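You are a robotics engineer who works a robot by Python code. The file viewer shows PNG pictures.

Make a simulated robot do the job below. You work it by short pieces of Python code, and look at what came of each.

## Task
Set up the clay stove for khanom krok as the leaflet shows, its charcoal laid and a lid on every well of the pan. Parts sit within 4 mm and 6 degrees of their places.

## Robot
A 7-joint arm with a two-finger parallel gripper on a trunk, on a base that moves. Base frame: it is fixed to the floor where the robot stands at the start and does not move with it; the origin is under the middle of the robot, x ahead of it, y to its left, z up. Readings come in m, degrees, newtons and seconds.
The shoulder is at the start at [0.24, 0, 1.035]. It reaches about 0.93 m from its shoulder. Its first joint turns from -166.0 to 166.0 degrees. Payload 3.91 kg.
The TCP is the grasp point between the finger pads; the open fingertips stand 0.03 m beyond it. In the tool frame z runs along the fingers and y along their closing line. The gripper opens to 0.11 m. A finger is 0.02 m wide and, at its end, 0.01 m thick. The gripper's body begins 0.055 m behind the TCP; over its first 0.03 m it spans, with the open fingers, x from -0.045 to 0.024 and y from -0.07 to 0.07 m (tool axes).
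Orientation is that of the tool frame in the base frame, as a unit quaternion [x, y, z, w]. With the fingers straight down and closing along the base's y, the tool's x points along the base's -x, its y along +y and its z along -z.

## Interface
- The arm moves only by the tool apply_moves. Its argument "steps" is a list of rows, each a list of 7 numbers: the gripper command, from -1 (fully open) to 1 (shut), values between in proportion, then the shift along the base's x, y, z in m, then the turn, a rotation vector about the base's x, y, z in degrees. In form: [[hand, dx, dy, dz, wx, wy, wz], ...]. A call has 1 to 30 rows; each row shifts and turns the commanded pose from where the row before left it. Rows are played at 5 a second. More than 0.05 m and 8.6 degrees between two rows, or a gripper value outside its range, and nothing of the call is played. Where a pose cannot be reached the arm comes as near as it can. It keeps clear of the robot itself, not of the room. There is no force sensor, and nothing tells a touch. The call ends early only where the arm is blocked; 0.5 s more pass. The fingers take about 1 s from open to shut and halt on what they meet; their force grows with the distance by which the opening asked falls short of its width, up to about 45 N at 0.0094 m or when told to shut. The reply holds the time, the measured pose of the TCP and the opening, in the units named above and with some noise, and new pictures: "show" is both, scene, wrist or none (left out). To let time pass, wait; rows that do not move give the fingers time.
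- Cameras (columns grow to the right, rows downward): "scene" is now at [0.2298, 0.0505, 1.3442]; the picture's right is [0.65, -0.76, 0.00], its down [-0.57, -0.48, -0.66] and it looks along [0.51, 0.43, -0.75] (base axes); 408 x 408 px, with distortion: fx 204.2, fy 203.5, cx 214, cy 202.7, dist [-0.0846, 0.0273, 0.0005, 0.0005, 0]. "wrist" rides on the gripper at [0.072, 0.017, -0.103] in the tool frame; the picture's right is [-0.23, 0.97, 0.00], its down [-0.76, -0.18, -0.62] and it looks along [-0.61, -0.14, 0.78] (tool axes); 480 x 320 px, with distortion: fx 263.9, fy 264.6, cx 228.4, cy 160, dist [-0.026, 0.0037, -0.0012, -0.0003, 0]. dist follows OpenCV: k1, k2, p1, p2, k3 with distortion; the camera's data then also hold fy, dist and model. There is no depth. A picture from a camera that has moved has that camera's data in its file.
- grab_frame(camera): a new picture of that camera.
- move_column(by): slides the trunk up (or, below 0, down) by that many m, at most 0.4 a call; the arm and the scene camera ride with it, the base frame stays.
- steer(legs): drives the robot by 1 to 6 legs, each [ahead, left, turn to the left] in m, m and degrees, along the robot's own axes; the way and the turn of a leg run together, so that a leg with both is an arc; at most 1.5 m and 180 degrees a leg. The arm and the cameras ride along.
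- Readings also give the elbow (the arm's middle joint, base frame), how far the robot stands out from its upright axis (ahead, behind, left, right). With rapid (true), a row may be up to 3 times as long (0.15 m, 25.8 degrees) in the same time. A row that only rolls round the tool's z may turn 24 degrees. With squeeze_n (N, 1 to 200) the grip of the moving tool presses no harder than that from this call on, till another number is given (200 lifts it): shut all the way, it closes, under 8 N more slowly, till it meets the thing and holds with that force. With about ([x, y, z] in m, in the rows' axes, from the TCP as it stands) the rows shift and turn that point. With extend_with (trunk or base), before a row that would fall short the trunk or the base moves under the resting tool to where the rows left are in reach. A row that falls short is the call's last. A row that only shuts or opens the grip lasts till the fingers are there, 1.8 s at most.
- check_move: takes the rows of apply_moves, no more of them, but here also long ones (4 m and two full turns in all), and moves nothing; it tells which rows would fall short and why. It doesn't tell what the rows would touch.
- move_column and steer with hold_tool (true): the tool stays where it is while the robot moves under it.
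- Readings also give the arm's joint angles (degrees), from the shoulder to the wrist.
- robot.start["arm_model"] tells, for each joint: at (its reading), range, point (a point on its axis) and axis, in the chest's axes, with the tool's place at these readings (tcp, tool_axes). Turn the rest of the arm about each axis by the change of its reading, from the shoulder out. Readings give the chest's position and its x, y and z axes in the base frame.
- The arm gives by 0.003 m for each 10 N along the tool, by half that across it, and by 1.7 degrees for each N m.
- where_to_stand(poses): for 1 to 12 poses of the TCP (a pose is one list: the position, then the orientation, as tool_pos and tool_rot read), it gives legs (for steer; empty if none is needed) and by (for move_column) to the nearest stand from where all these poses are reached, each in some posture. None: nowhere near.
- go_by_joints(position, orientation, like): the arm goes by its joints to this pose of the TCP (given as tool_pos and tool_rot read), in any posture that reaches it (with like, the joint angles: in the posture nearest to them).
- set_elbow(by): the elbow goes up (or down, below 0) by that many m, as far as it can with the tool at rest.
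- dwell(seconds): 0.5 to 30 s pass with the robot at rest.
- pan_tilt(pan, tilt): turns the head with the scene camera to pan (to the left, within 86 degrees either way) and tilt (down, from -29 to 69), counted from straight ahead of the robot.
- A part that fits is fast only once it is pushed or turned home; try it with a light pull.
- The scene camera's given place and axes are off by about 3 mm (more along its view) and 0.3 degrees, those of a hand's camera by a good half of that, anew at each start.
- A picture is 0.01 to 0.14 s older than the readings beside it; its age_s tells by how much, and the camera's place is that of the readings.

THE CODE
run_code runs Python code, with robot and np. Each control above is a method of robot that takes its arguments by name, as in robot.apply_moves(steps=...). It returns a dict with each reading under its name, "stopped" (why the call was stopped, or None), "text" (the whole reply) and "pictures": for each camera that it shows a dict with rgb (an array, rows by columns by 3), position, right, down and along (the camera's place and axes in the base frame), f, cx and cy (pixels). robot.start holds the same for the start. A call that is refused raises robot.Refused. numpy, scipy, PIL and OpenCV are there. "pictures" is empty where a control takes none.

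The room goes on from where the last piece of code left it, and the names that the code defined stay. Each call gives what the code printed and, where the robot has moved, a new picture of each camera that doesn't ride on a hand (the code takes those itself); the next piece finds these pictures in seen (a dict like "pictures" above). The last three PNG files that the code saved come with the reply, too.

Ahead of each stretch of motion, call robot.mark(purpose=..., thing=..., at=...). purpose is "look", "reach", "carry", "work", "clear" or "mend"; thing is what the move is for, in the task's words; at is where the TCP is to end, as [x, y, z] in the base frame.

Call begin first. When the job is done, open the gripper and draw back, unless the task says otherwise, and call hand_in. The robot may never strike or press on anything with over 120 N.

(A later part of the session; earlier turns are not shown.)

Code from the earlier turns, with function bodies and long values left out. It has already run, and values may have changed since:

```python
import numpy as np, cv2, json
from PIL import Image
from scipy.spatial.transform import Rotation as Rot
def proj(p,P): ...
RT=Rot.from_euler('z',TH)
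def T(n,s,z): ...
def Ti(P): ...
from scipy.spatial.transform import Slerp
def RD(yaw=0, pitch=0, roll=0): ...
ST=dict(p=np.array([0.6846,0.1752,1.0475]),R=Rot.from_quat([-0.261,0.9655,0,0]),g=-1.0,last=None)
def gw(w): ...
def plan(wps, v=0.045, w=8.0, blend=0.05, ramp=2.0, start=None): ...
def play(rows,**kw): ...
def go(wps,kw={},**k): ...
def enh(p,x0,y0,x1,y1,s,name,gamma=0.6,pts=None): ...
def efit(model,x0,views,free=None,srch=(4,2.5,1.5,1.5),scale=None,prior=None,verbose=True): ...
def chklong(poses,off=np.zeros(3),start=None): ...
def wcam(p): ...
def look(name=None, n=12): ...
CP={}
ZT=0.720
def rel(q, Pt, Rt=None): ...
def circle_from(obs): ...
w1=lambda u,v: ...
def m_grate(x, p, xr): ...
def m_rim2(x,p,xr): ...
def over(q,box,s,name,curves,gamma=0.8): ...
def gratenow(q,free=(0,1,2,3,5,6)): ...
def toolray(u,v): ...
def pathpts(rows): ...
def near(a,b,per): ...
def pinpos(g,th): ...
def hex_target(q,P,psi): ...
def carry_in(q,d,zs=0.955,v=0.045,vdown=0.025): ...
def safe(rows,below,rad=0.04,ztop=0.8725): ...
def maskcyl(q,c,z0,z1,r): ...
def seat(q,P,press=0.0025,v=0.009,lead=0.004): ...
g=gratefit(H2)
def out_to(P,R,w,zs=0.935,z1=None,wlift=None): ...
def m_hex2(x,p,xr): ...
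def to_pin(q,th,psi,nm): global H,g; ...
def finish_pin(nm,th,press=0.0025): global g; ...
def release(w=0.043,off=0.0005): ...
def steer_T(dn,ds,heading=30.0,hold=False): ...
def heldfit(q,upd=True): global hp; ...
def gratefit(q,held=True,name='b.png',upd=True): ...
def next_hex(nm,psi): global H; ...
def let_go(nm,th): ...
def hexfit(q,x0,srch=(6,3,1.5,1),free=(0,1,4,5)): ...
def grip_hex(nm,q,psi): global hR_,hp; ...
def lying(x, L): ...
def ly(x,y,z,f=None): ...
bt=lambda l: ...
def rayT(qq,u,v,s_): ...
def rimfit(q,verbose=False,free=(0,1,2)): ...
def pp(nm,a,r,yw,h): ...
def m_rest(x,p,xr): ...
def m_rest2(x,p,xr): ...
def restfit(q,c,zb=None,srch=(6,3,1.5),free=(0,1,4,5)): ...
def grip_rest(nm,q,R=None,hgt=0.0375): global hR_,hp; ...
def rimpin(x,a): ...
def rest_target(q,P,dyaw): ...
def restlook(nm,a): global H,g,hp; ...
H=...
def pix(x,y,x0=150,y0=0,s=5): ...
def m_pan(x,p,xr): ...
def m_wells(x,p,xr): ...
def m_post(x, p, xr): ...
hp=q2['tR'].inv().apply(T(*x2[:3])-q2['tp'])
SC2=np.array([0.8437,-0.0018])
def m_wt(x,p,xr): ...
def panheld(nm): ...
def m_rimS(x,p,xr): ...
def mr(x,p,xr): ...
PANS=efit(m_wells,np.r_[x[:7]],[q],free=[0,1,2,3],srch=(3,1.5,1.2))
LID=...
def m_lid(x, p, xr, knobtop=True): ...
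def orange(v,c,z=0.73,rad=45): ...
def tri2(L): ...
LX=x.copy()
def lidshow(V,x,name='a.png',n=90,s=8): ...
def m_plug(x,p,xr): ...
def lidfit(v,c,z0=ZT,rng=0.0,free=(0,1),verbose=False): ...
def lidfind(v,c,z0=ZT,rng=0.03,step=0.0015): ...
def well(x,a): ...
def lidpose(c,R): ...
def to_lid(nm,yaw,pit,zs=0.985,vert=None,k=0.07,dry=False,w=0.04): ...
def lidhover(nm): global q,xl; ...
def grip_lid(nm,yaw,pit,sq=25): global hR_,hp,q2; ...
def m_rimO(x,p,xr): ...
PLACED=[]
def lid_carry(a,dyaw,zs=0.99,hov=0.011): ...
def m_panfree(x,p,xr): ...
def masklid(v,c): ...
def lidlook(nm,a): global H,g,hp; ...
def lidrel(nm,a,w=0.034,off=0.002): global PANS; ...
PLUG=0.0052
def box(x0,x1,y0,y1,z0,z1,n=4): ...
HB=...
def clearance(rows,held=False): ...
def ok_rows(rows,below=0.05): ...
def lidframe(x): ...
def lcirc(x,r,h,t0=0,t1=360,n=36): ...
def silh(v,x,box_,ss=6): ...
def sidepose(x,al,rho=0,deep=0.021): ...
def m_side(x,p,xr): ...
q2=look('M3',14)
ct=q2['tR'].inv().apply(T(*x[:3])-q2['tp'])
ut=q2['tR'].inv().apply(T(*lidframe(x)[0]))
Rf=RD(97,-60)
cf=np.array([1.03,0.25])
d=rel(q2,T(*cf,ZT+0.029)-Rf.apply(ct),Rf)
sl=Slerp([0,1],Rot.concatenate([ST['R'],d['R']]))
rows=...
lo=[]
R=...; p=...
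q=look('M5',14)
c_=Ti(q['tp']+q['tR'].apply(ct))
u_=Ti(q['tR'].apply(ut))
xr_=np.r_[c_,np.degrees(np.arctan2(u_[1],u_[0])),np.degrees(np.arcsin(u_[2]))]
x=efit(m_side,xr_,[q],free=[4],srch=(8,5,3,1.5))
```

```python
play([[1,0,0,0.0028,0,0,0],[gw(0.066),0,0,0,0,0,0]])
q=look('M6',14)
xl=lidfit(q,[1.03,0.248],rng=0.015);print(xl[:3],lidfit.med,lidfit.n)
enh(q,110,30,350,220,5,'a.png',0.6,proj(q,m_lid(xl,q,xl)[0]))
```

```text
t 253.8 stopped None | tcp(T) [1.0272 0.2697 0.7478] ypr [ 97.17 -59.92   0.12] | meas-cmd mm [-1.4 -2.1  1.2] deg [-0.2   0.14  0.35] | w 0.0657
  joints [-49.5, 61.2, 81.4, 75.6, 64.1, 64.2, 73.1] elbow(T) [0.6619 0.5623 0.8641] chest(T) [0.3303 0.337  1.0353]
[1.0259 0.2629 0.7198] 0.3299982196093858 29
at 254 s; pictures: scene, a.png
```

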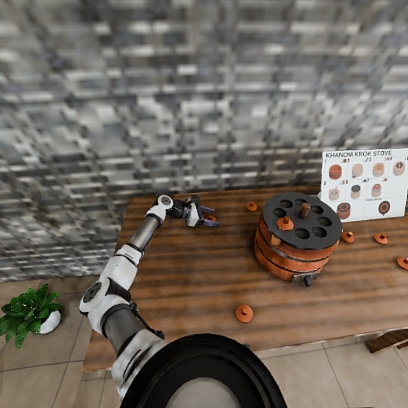

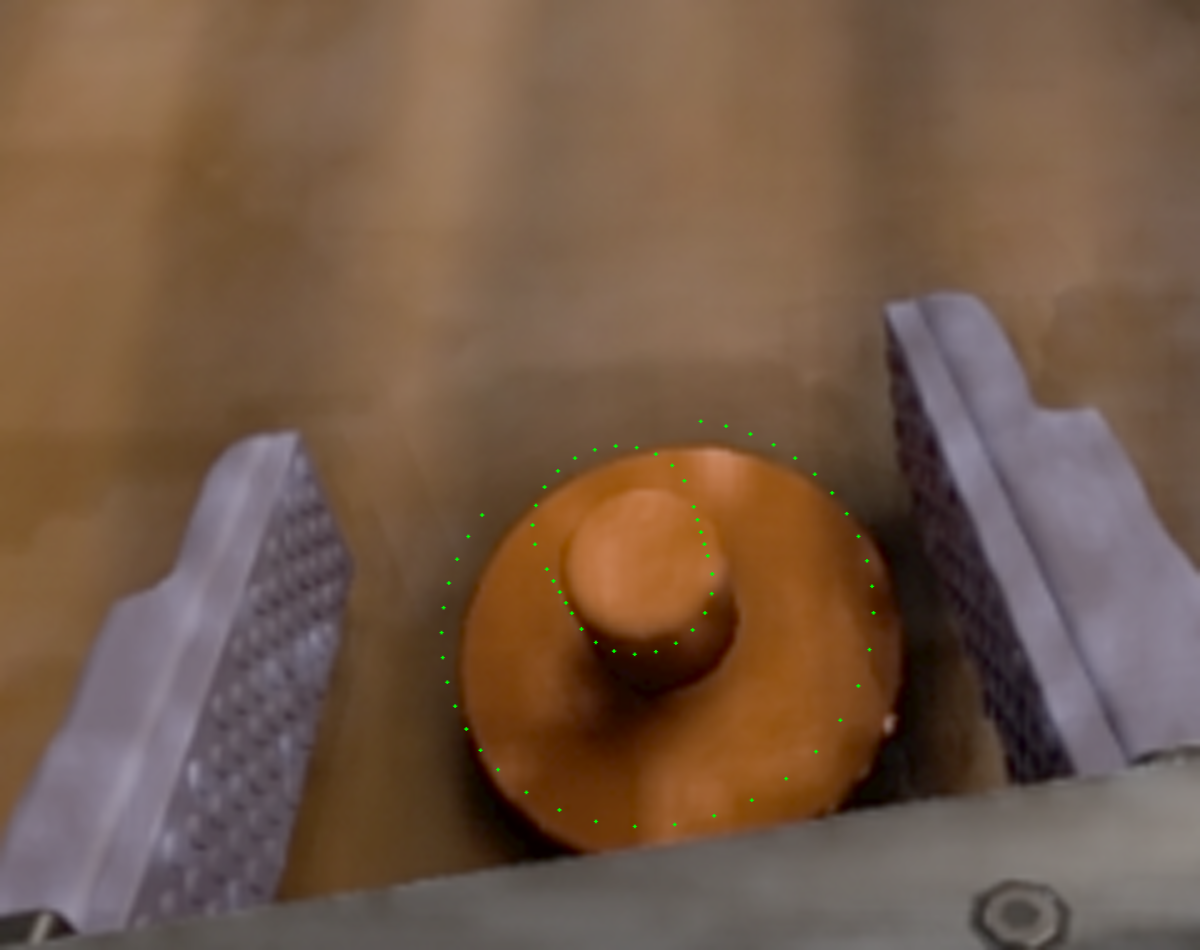

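```python
xl=lidfit(q,[1.024,0.267],rng=0.008);print(xl[:3],lidfit.med,lidfit.n);LID['B']=xl[:2].copy()
R=RD(88,0);P=lidpose(LID['B'],R);sl=Slerp([0,1],Rot.concatenate([ST['R'],R]))
rows=plan([dict(p=ST['p']+[0,0,0.035],R=sl(0.25),v=0.016,b=0.02),dict(p=P+[0,0,0.04],R=R)],w=8)
if ok_rows(rows):
    robot.mark(purpose='mend',thing='fallen lid',at=[float(v) for v in P])
    play(rows);lidhover('B')
```

```text
[1.0233 0.2674 0.7198] 0.269999932324141 55
  rows 10 gap 1 every row is in reach
  clearance {'stove': 0.071, 'post': 0.192, 'leaflet': 0.325, 'wall': 0.138}
t 256.3 stopped None | tcp(T) [1.0218 0.2656 0.8102] ypr [88.31 -0.29 -0.18] | meas-cmd mm [-1.5 -1.8  1.7] deg [-0.3  -0.17  0.31] | w 0.0657
  joints [-32.4, 94.3, 98.2, 80.6, 84.3, 82.2, 44.7] elbow(T) [0.7481 0.5072 1.0598] chest(T) [0.3303 0.3371 1.0354]
  lid [1.0225 0.2677] moved [-0.0008  0.0004] 0.18 67
at 256 s; pictures: scene, a.png
```

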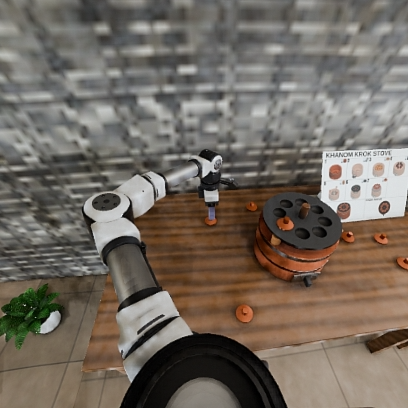

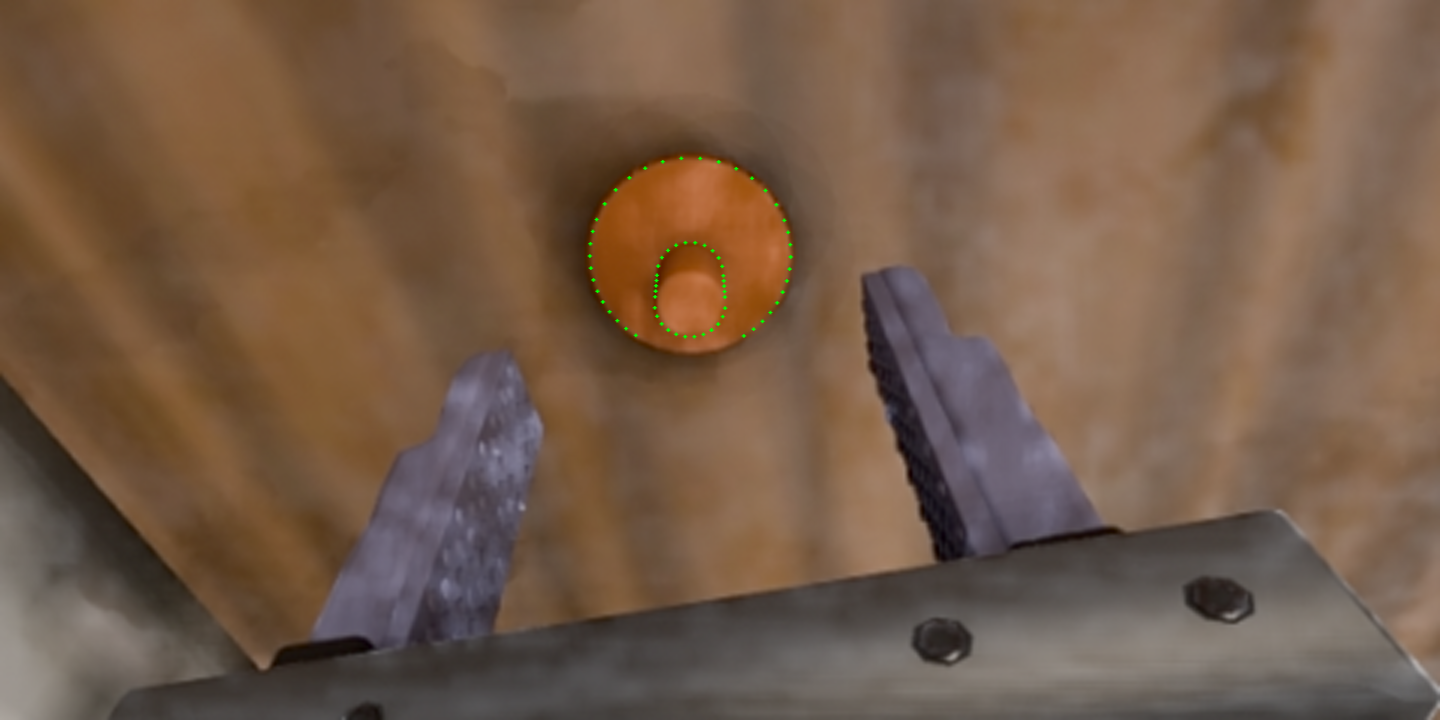

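```python
def lidpose(c,R):
    tz=R.apply([0,0,1]);tilt=np.sqrt(max(0,1-tz[2]**2))
    tip=ZT+0.0176+0.008*tilt
    zc=ZT+0.025;return T(c[0],c[1],zc)-tz*(0.03-(zc-tip)/abs(tz[2]))
def lid_carry(a,dyaw,zs=0.99,hov=0.011):
    W=well(PANS,a);d=rest_target(q2,W+[0,0,hov],dyaw)
    p0=Ti(ST['p']);e=Ti(d['p']);u=(e-p0)[:2];L=np.linalg.norm(u);u/=L
    r0=np.hypot(*(p0[:2]-SC2));k=float(np.clip(r0-0.235,0,0.25))
    R1=Slerp([0,1],Rot.concatenate([ST['R'],d['R']]))(0.15+k)
    wps=[dict(p=T(p0[0],p0[1],p0[2]+0.025),v=0.012,b=0),dict(p=T(p0[0],p0[1],p0[2]+0.06),v=0.024,b=0.03)]
    wps+=[dict(p=T(*(p0[:2]+u*k),zs),R=R1,v=0.036,b=0.05),dict(p=T(e[0],e[1],zs),R=d['R'],v=0.04,b=0.025),dict(p=d['p'],v=0.02)]
    return plan(wps),d
grip_lid('B',88,0,sq=35)
rows,d=lid_carry(66,-8)
if ok_rows(rows):
    robot.mark(purpose='carry',thing='lid',at=[float(v) for v in d['p']-[0,0,0.016]])
    play(rows);P=lidlook('Bc',66)
```

```text
step [ 0.001   0.0023 -0.0428]
5 rows
t 257.7 stopped None | tcp(T) [1.0231 0.2659 0.7675] ypr [87.9   0.24  0.28] | meas-cmd mm [-1.1 -3.8  1.8] deg [-0.08  0.06  0.16] | w 0.0459
  joints [-31.4, 91.2, 101.0, 79.0, 86.7, 79.7, 45.3] elbow(T) [0.7569 0.4974 1.0383] chest(T) [0.3303 0.3371 1.0354]
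t 259.0 stopped None | tcp(T) [1.0232 0.266  0.7675] ypr [87.84  0.24  0.28] | meas-cmd mm [-1.1 -3.8  1.8] deg [-0.08  0.06  0.1 ] | w 0.0145
  joints [-31.4, 91.2, 101.0, 79.0, 86.7, 79.7, 45.4] elbow(T) [0.7569 0.4974 1.0383] chest(T) [0.3303 0.3371 1.0354]
  bottom in tool [-0.0012 -0.0001  0.0474] shift [ 0.0005 -0.0005] 0.16 48 w 0.0145
  rows 17 gap 0.041 every row is in reach
  clearance {'stove': 0.067, 'post': 0.049, 'leaflet': 0.229, 'wall': 0.136}
t 262.7 stopped None | tcp(T) [0.8729 0.0632 0.9553] ypr [80.11  0.07 -0.09] | meas-cmd mm [ 0.9 -2.1  1.1] deg [-0.31 -0.26  0.37] | w 0.0144
  joints [-17.1, 107.0, 87.3, 95.9, 73.0, 91.0, 21.0] elbow(T) [0.766  0.4098 1.1464] chest(T) [0.3308 0.3382 1.0372]
  held rigid [0.8733 0.0641 0.9075] fit [0.8727 0.0611 0.9075] 0.43 28 w 0.0144
  pan [ 0.8424 -0.0014  0.8975 20.9875] 0.12 96
  seat-bottom [-0.0023 -0.0015 -0.0153]
at 263 s; pictures: scene, a.png, b.png
```

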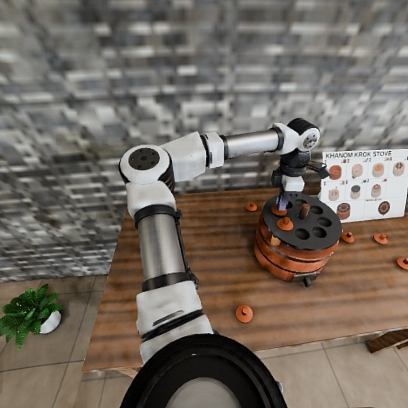

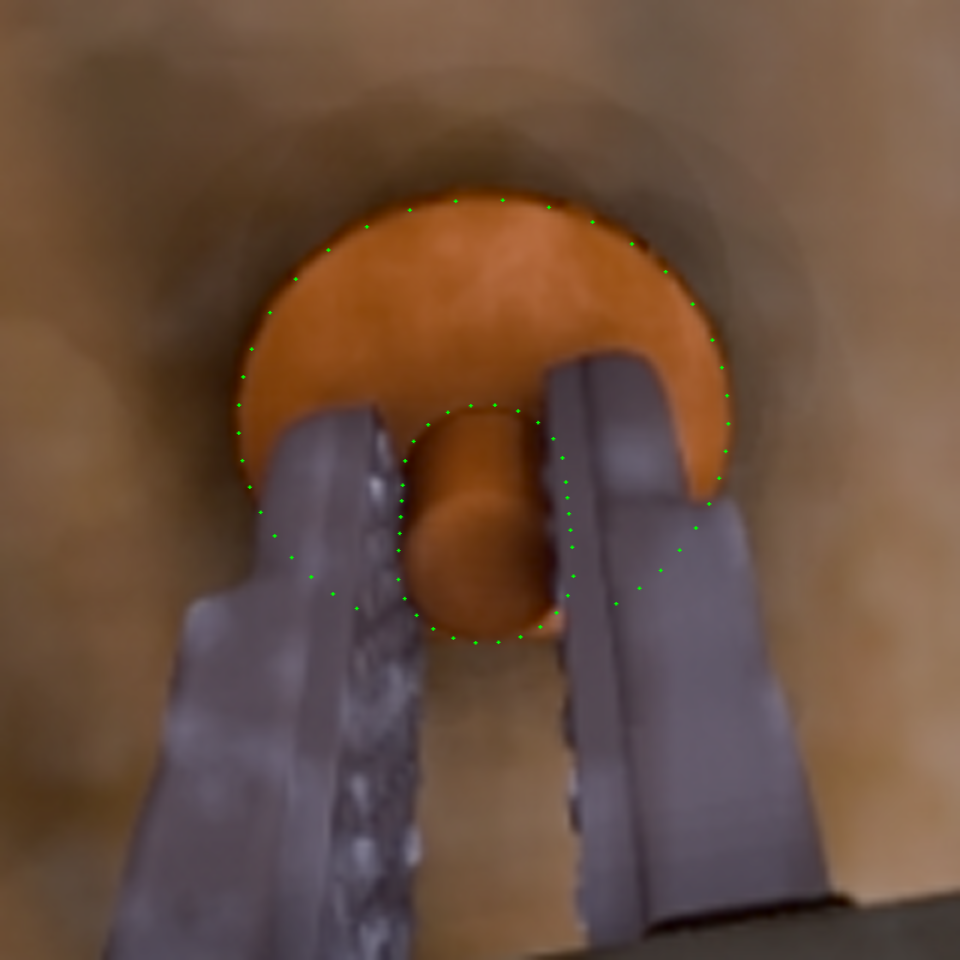

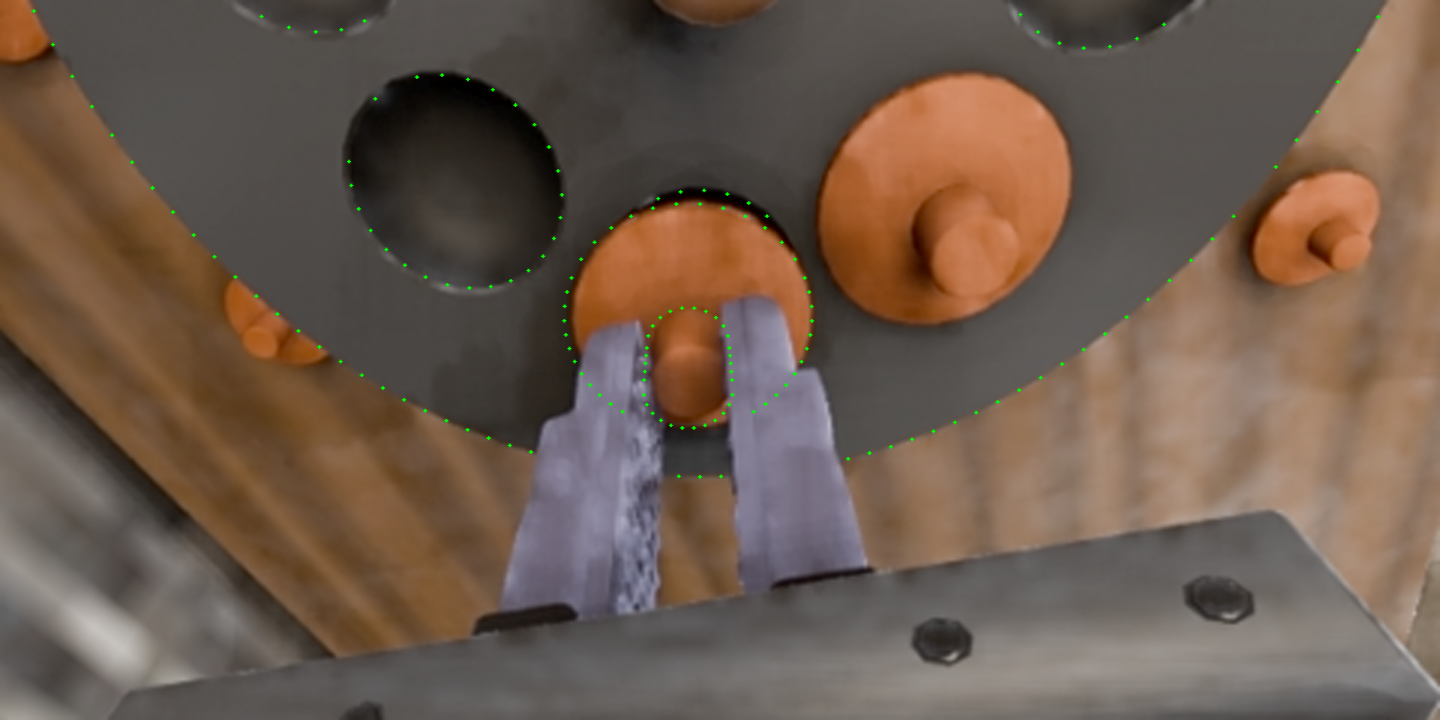

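```python
H2=look('Bc2',14)
def m_lidt(x,p,xr):
    P,Tn=m_lid(x[:8],p,xr[:8]);c=T(x[0],x[1],x[2]+0.025);Rr=RT*Rot.from_rotvec(np.radians([x[8],x[9],0]))*RT.inv()
    return c+Rr.apply(P-c),Rr.apply(Tn)
def heldfit(v,b):
    best=None
    for dz in(0,-0.003,-0.006,-0.009):
        x=efit(m_lid,np.r_[b[0],b[1],b[2]+dz,LX[3:]],[v],free=[0,1,2],srch=(2.5,1.5,1.2),verbose=False);sc_=(abs(efit.fun)<0.5).sum()
        if best is None or sc_>best[0]: best=(sc_,x,np.median(abs(efit.fun)),len(efit.fun))
    return best
v=dict(H2);v.pop('mask',None);b=Ti(H2['tp']+H2['tR'].apply(hp));sc_,x,med,n=heldfit(v,b);print(b,x[:3],x[:3]-b,med,n)
v0=CP['Bb'];b0=Ti(v0['tp']+v0['tR'].apply(hp));r0=heldfit(v0,b0);print(b0,r0[1][:3]-b0,r0[2:])
xt=efit(m_lidt,np.r_[x,0,0],[v],free=[0,1,2,8,9],srch=(1.5,1.2))
Image.fromarray(np.hstack([enh(v0,175,55,285,160,7,None,0.6,proj(v0,m_lid(r0[1],v0,r0[1])[0])),enh(v,175,55,285,160,7,None,0.6,proj(v,m_lid(x,v,x)[0]))])).save('a.png')
```

```text
[0.8733 0.0641 0.9075] [0.8729 0.0636 0.9008] [-0.0004 -0.0006 -0.0067] 0.3279432054273383 41
[1.023  0.2672 0.7198] [ 0.      0.0001 -0.0001] (np.float64(0.16544559743994947), 49)
fit [ 0.8728  0.063   0.9017  0.0091  0.0246  0.0166  0.0331  0.0079  2.6455
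 -0.3678] n 41 med 0.218
at 263 s; pictures: a.png
```

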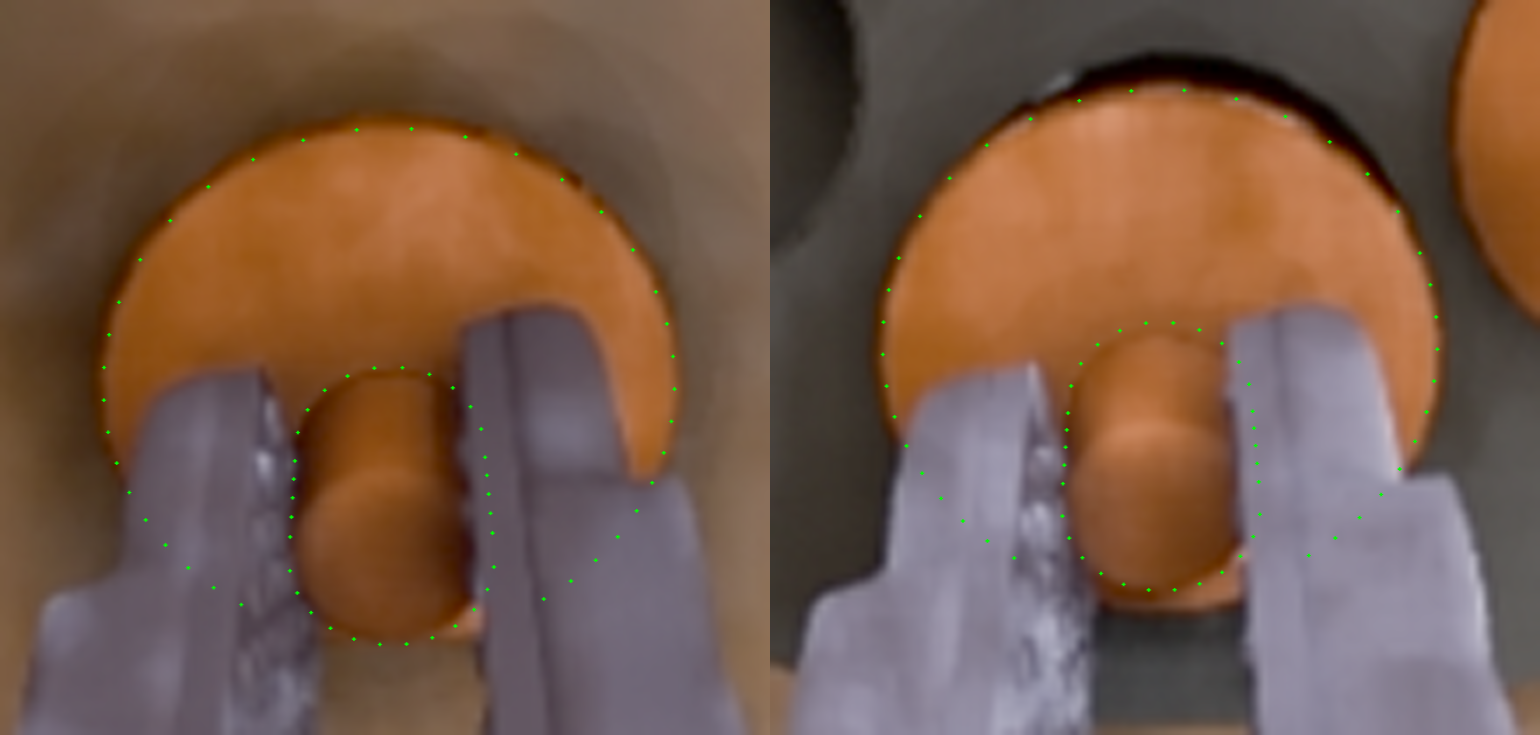

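```python
b=np.array([0.8729,0.0636,0.9012]);hp=H2['tR'].inv().apply(T(*b)-H2['tp'])
P=well(g,66)-[0,0,PLUG]
seat(H2,P,press=0.0012,v=0.004,lead=0.001)
def lidlook(nm,a):
    global hp,H,g
    H=look(nm,14);b=Ti(H['tp']+H['tR'].apply(hp))
    sc_,x,med,n=heldfit(H,b);print('  held rigid',b,'slip',x[:3]-b,round(med,2),n,'w',ST['last']['grip_width'])
    if med<0.42 and n>30:
        if abs(x[2]-b[2])<0.0015: x=lidfit(H,b[:2],z0=b[2])
        b=x[:3].copy();hp=H['tR'].inv().apply(T(*b)-H['tp'])
    masklid(H,b);maskcyl(H,PANS,PANS[2],PANS[2]+0.051,0.0135)
    for k in PLACED: masklid(H,well(PANS,k)-[0,0,PLUG])
    g=efit(m_panfree,PANS,[H],free=[0,1],srch=(5,3,1.5),verbose=False);g=efit(m_panfree,g,[H],free=[0,1,2] if len(efit.fun)>60 else [0,1],srch=(1.3,1.2),verbose=False)
    ok=efit.obs[0][2];print('  pan',g[:4],round(np.median(abs(efit.fun)),2),len(efit.fun))
    P=well(g,a)-[0,0,PLUG];print('  seat-bottom',P-b)
    enh(H,0,0,480,240,3,'b.png',0.7,np.r_[proj(H,m_panfree(g,H,g)[0])[ok],proj(H,m_lid(x,H,x)[0])]);return P
P=lidlook('Bd',66)
```

```text
offset [-0.0019 -0.0009 -0.0089]
5 rows
t 263.8 stopped None | tcp(T) [0.8696 0.0616 0.9469] ypr [80.04  0.1  -0.35] | meas-cmd mm [-0.5 -2.7  2.8] deg [-0.31 -0.52  0.31] | w 0.0144
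  joints [-17.2, 106.5, 87.8, 97.0, 73.6, 90.0, 20.2] elbow(T) [0.7708 0.4101 1.1406] chest(T) [0.3306 0.3383 1.0373]
  held rigid [0.8698 0.0626 0.8933] slip [ 0.0002  0.0006 -0.0007] 0.23 37 w 0.0144
  pan [ 0.8426 -0.0011  0.8973 20.9875] 0.14 90
  seat-bottom [ 0.0012  0.     -0.0012]
at 264 s; pictures: scene, b.png
```

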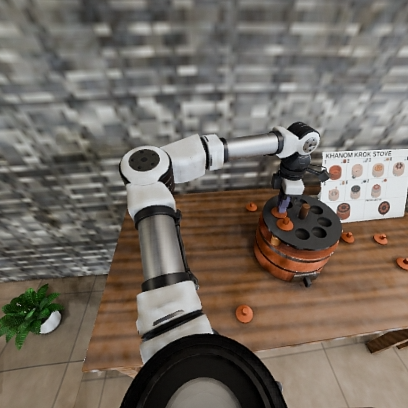

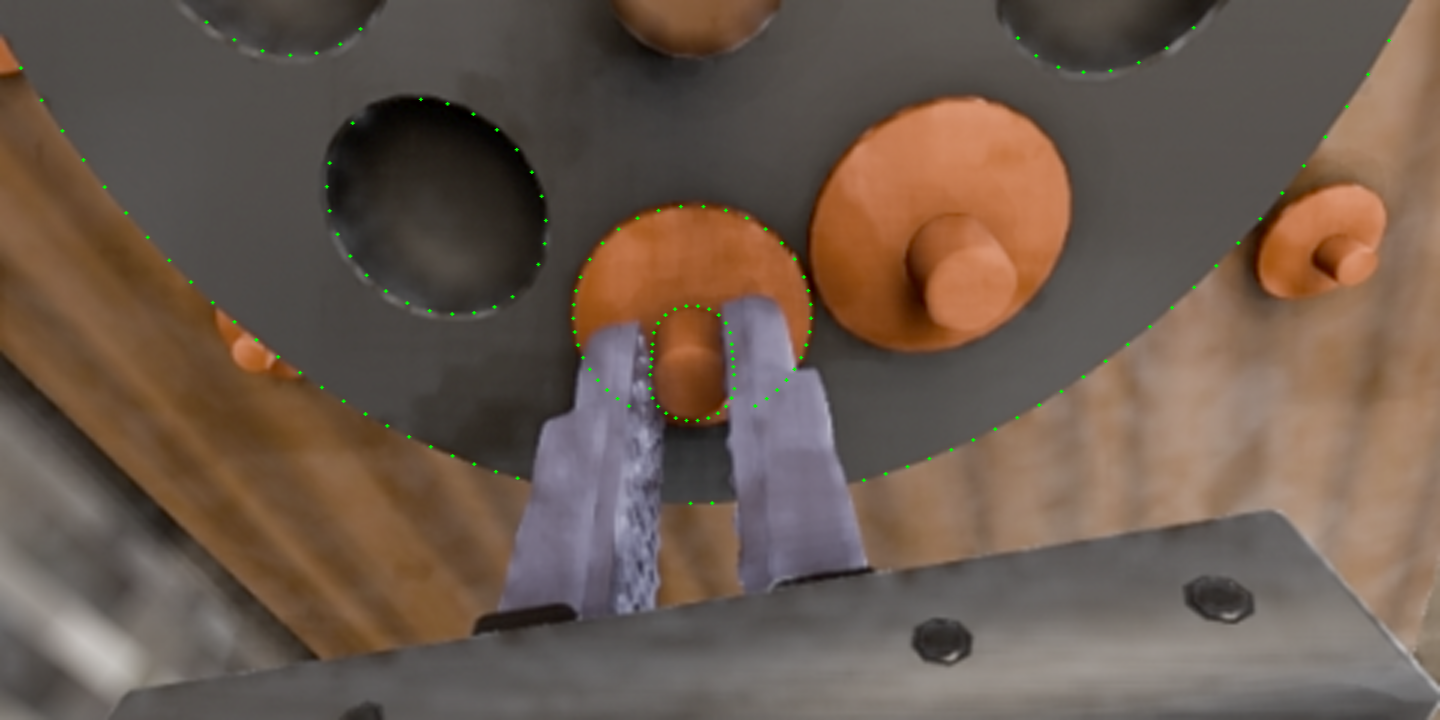

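```python
lidrel('B',66,off=0.001)
for k in('Ab','Ac','Ad'):
    v=dict(CP[k]);v.pop('mask',None);b=Ti(v['tp']+v['tR'].apply([0.0071,-0.0001,0.0498]));r=heldfit(v,b);print(k,r[1][:3]-b,r[2:])
```

```text
t 264.7 stopped None | tcp(T) [0.8682 0.061  0.9457] ypr [80.04 -0.13  0.19] | meas-cmd mm [-1.9 -3.4  0.3] deg [-0.45  0.05  0.31] | w 0.0334
  joints [-17.2, 106.4, 87.8, 96.9, 73.3, 90.2, 20.3] elbow(T) [0.7706 0.4089 1.1391] chest(T) [0.3308 0.3382 1.0371]
  free lid - seat [-0.0012  0.0002 -0.0004] 0.3 pan [ 0.8423 -0.0013  0.8976] 93
Ab [-0.0005  0.0001  0.0006] (np.float64(0.22249551244454807), 41)
Ac [-0.001   0.0001  0.0009] (np.float64(0.23959919249188705), 41)
Ad [-0.0003  0.0001  0.0001] (np.float64(0.34604288018808815), 41)
at 265 s; pictures: scene, c.png
```

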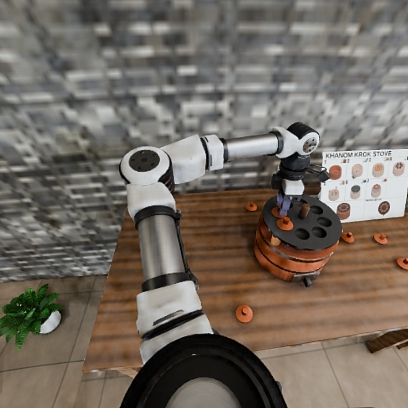

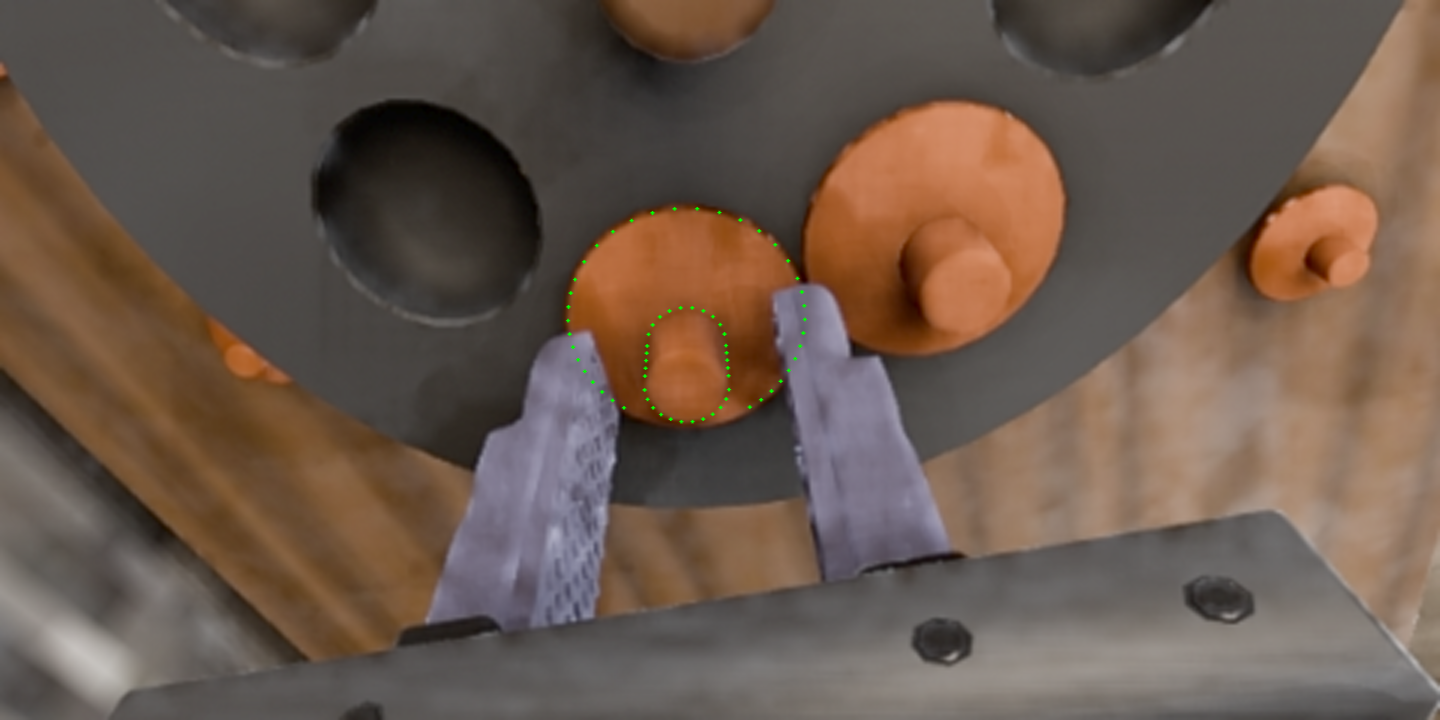

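```python
rows,P=to_lid('C',80,0,zs=0.99);print(np.round(pathpts(rows),3))
chklong([(P+[0,0,0.2],RD(80)),(P,RD(80))])
if ok_rows(rows,0.03):
    robot.mark(purpose='reach',thing='lid',at=[float(v) for v in P])
    play(rows);lidhover('C')
```

```text
[[0.87  0.064 0.952 0.072]
 [0.87  0.064 0.971 0.072]
 [0.894 0.066 0.988 0.085]
 [0.937 0.068 0.985 0.116]
 [0.98  0.07  0.982 0.153]
 [1.022 0.072 0.977 0.193]
 [1.058 0.073 0.956 0.226]
 [1.072 0.074 0.921 0.24 ]
 [1.076 0.074 0.883 0.244]
 [1.08  0.074 0.846 0.247]
 [1.082 0.074 0.818 0.25 ]
 [1.083 0.074 0.809 0.251]]
every row is in reach
  rows 12 gap 0.054 every row is in reach
  clearance {'stove': 0.033, 'post': 0.048, 'leaflet': 0.129, 'wall': 0.071}
t 267.7 stopped None | tcp(T) [1.0802 0.072  0.8107] ypr [80.2  -0.23  0.12] | meas-cmd mm [-2.8 -2.5  1.3] deg [-0.2   0.16  0.2 ] | w 0.0403
  joints [3.6, 90.7, 97.8, 38.6, 83.2, 85.7, 58.5] elbow(T) [0.7884 0.2851 1.0369] chest(T) [0.3308 0.3382 1.0372]
  lid [1.0828 0.075 ] moved [-0.0002  0.0005] 0.35 67
at 268 s; pictures: scene, a.png
```

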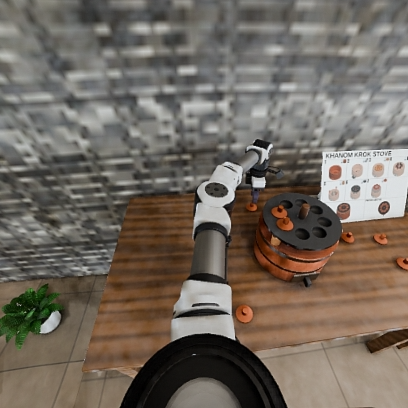

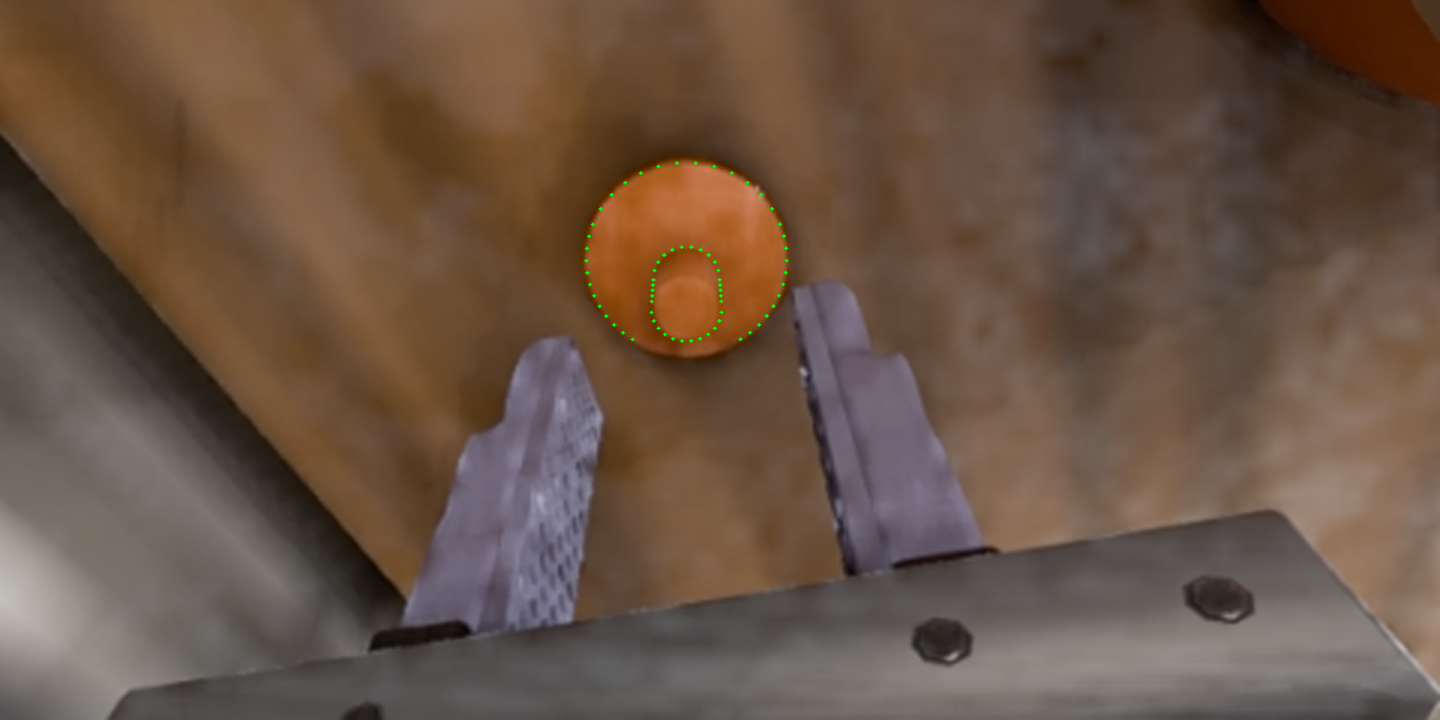

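```python
lidfit.med=0.3
grip_lid('C',80,0,sq=200)
robot.mark(purpose='carry',thing='lid',at=[float(v) for v in T(*well(PANS,21)[:2],0.94)])
go([dict(p=ST['p']+[0,0,0.012])],v=0.004)
v=look('Cb2',12);b=Ti(v['tp']+v['tR'].apply(hp));r=heldfit(v,b);print('slip',r[1][:3]-b,r[2:],'height',r[1][2]-ZT)
Image.fromarray(np.hstack([enh(CP['Cb'],175,55,285,160,7,None,0.6),enh(v,175,55,285,160,7,None,0.6)])).save('a.png')
```

```text
step [ 0.0021  0.003  -0.0426]
5 rows
t 270.1 stopped None | tcp(T) [1.0843 0.0739 0.7678] ypr [80.2   0.2  -0.28] | meas-cmd mm [-0.8 -3.5  1. ] deg [-0.06 -0.14  0.31] | w 0.0345
  joints [4.6, 87.4, 99.0, 36.3, 84.6, 82.4, 59.6] elbow(T) [0.7865 0.2783 1.0151] chest(T) [0.3308 0.3382 1.0372]
t 270.7 stopped None | tcp(T) [1.0843 0.0739 0.7679] ypr [80.2   0.2  -0.28] | meas-cmd mm [-0.8 -3.5  1.1] deg [-0.06 -0.14  0.31] | w 0.0144
  joints [4.6, 87.4, 99.0, 36.3, 84.6, 82.4, 59.6] elbow(T) [0.7865 0.2783 1.0151] chest(T) [0.3308 0.3382 1.0372]
  bottom in tool [0.001  0.0002 0.0483] shift [ 0.0011 -0.0013] 0.18 44 w 0.0144
5 rows
t 272.0 stopped None | tcp(T) [1.0831 0.0754 0.7807] ypr [80.2   0.2  -0.28] | meas-cmd mm [-2.  -2.1  1.9] deg [-0.06 -0.14  0.31] | w 0.0144
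  joints [4.1, 88.5, 98.8, 37.2, 84.3, 83.4, 59.2] elbow(T) [0.7889 0.2778 1.0225] chest(T) [0.3308 0.3382 1.0372]
slip [ 0.      0.0002 -0.0009] (np.float64(0.24108990591519375), 44) height 0.011386550432982312
at 272 s; pictures: scene, a.png
```

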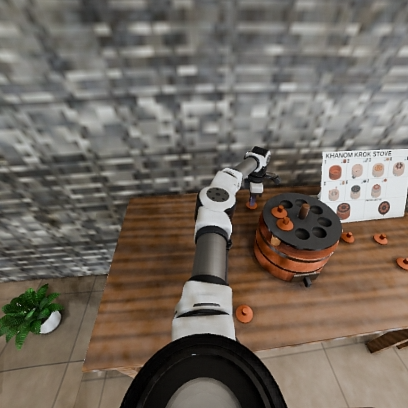

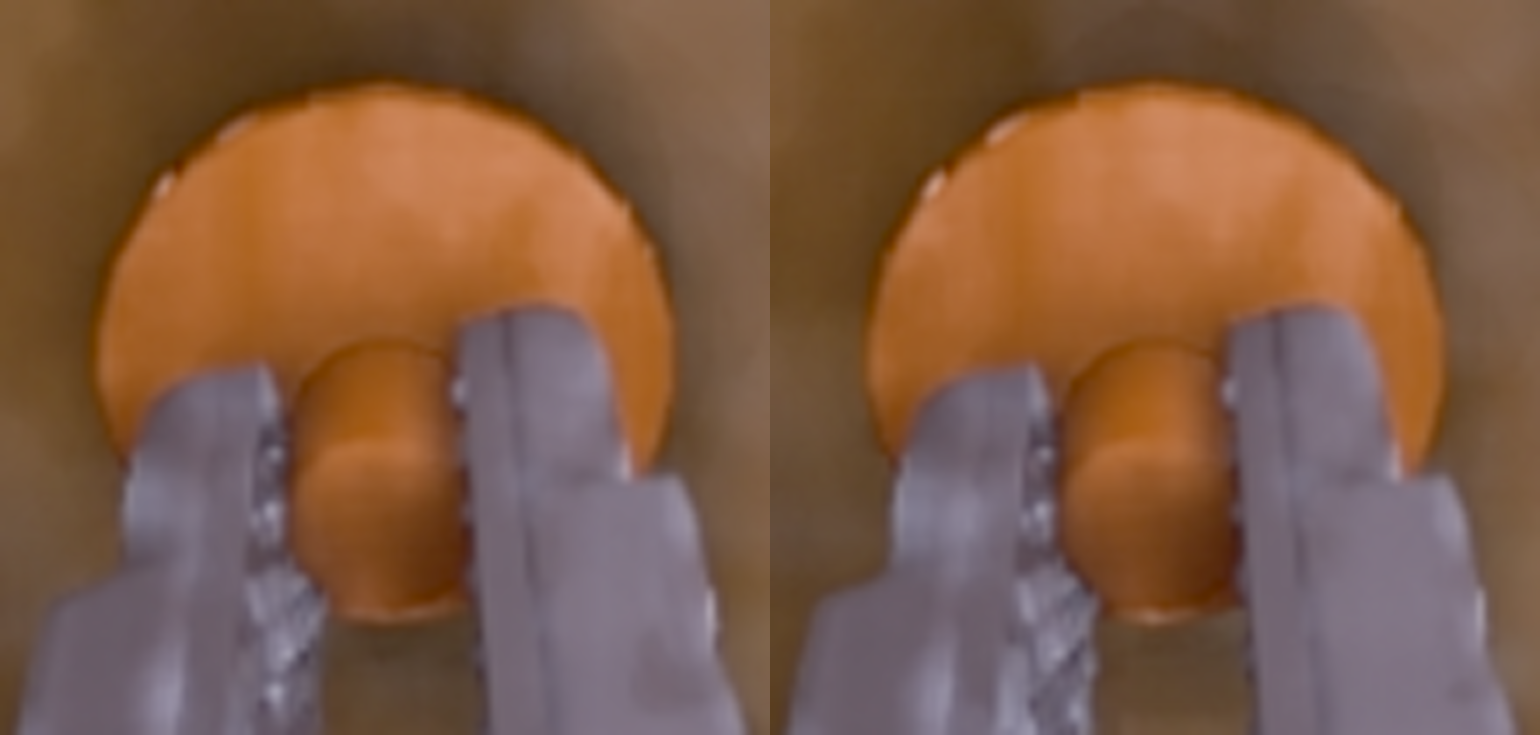

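```python
q2=v
rows,d=lid_carry(21,0);print(np.round(pathpts(rows),3))
if ok_rows(rows):
    play(rows);P=lidlook('Cc',21)
```

```text
[[1.085 0.077 0.782 0.253]
 [1.085 0.077 0.791 0.253]
 [1.085 0.077 0.803 0.253]
 [1.085 0.077 0.826 0.253]
 [1.083 0.077 0.853 0.251]
 [1.079 0.076 0.889 0.247]
 [1.075 0.074 0.925 0.243]
 [1.068 0.073 0.96  0.236]
 [1.043 0.065 0.986 0.21 ]
 [1.005 0.054 0.99  0.17 ]
 [0.967 0.043 0.99  0.131]
 [0.928 0.032 0.99  0.091]
 [0.909 0.027 0.975 0.071]
 [0.909 0.027 0.96  0.071]
 [0.909 0.027 0.955 0.071]]
  rows 15 gap 0.042 every row is in reach
  clearance {'stove': 0.036, 'post': 0.027, 'leaflet': 0.13, 'wall': 0.069}
t 275.5 stopped None | tcp(T) [0.9085 0.0225 0.9574] ypr [80.11 -0.12 -0.23] | meas-cmd mm [-0.8 -4.2  2.4] deg [-0.33 -0.05  0.18] | w 0.0144
  joints [-9.0, 105.7, 89.0, 83.4, 74.6, 92.6, 25.4] elbow(T) [0.776  0.3612 1.1354] chest(T) [0.3308 0.3382 1.0372]
  held rigid [0.9082 0.0222 0.9087] slip [-0.0001 -0.0003  0.0003] 0.12 33 w 0.0144
  pan [ 0.842  -0.0019  0.8974 20.9875] 0.13 76
  seat-bottom [-0.0007  0.0011 -0.0165]
at 275 s; pictures: scene, b.png
```

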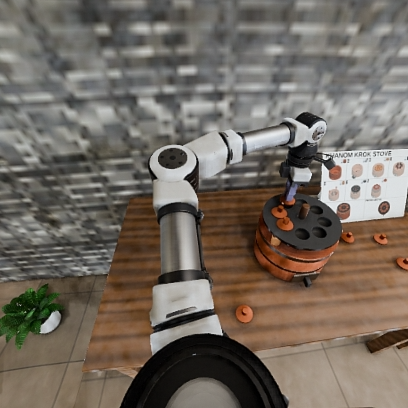

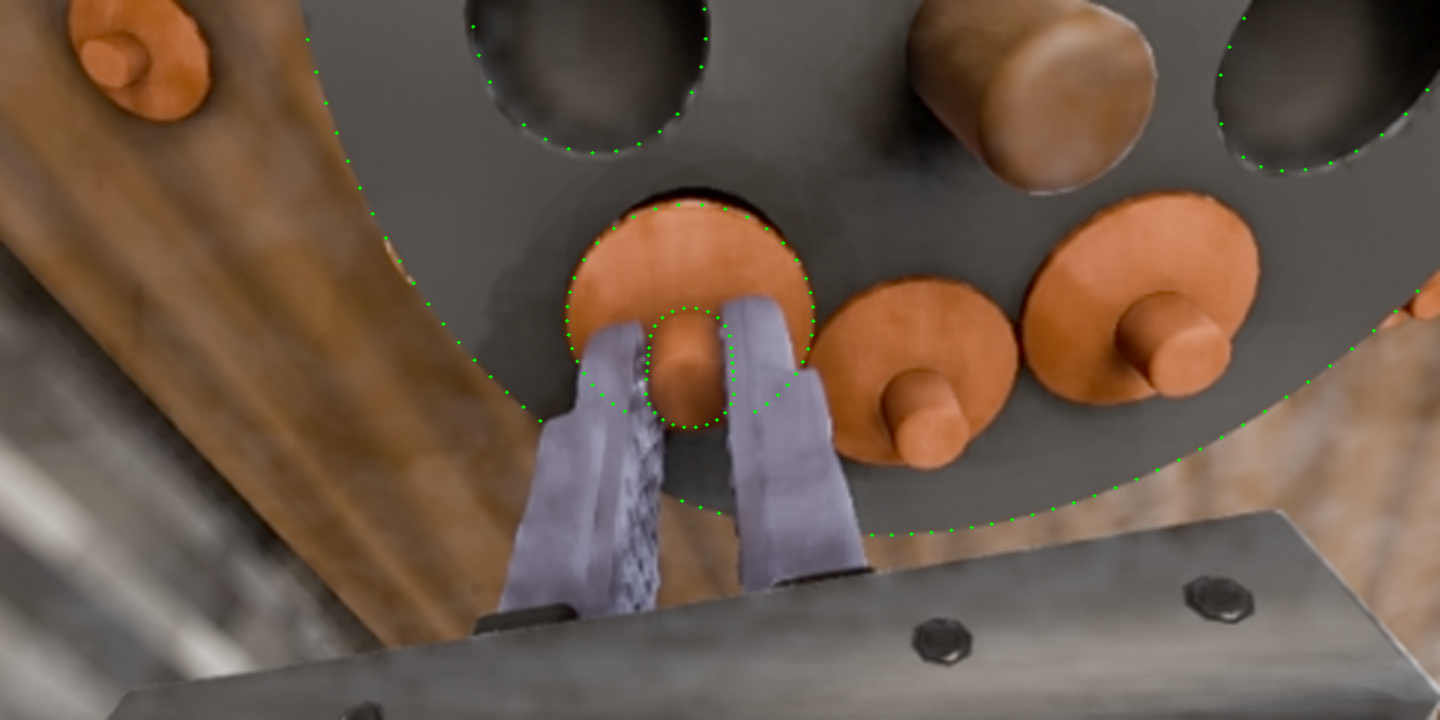

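```python
def lidseat(nm,a):
    global P
    z0=ST['last']['tool_pos'][2]-ST['p'][2]
    seat(H,P,press=0.0012,v=0.006)
    P=lidlook(nm+'d',a);e=P-Ti(H['tp']+H['tR'].apply(hp))
    if np.hypot(*e[:2])<0.0025 and abs(e[2])<0.0022: lidrel(nm,a,off=max(0,z0-0.0005));return True
    print('NOT released');return False
lidseat('C',21)
```

```text
offset [-0.0007  0.0011 -0.0165]
5 rows
t 276.9 stopped None | tcp(T) [0.9077 0.0244 0.9414] ypr [80.11  0.04 -0.25] | meas-cmd mm [-0.9 -3.5  4.1] deg [-0.18 -0.1   0.18] | w 0.0144
  joints [-9.5, 104.7, 90.0, 84.7, 75.6, 91.3, 24.9] elbow(T) [0.7795 0.3638 1.1295] chest(T) [0.3306 0.3383 1.0373]
  held rigid [0.9075 0.0242 0.8932] slip [0.0001 0.0001 0.0003] 0.1 33 w 0.0144
  pan [ 0.8428 -0.0013  0.8973 20.9875] 0.21 60
  seat-bottom [ 0.0007 -0.0007 -0.0011]
t 277.8 stopped None | tcp(T) [0.9063 0.0254 0.9414] ypr [80.11  0.04 -0.25] | meas-cmd mm [-2.3 -2.4  2.4] deg [-0.18 -0.1   0.18] | w 0.0344
  joints [-9.5, 104.6, 90.0, 84.8, 75.6, 91.2, 24.8] elbow(T) [0.7795 0.3638 1.1295] chest(T) [0.3308 0.3382 1.0371]
  free lid - seat [-0.0009  0.0005  0.0015] 0.45 pan [ 0.8422 -0.0015  0.8973] 59
at 278 s; pictures: scene, b.png, c.png
```

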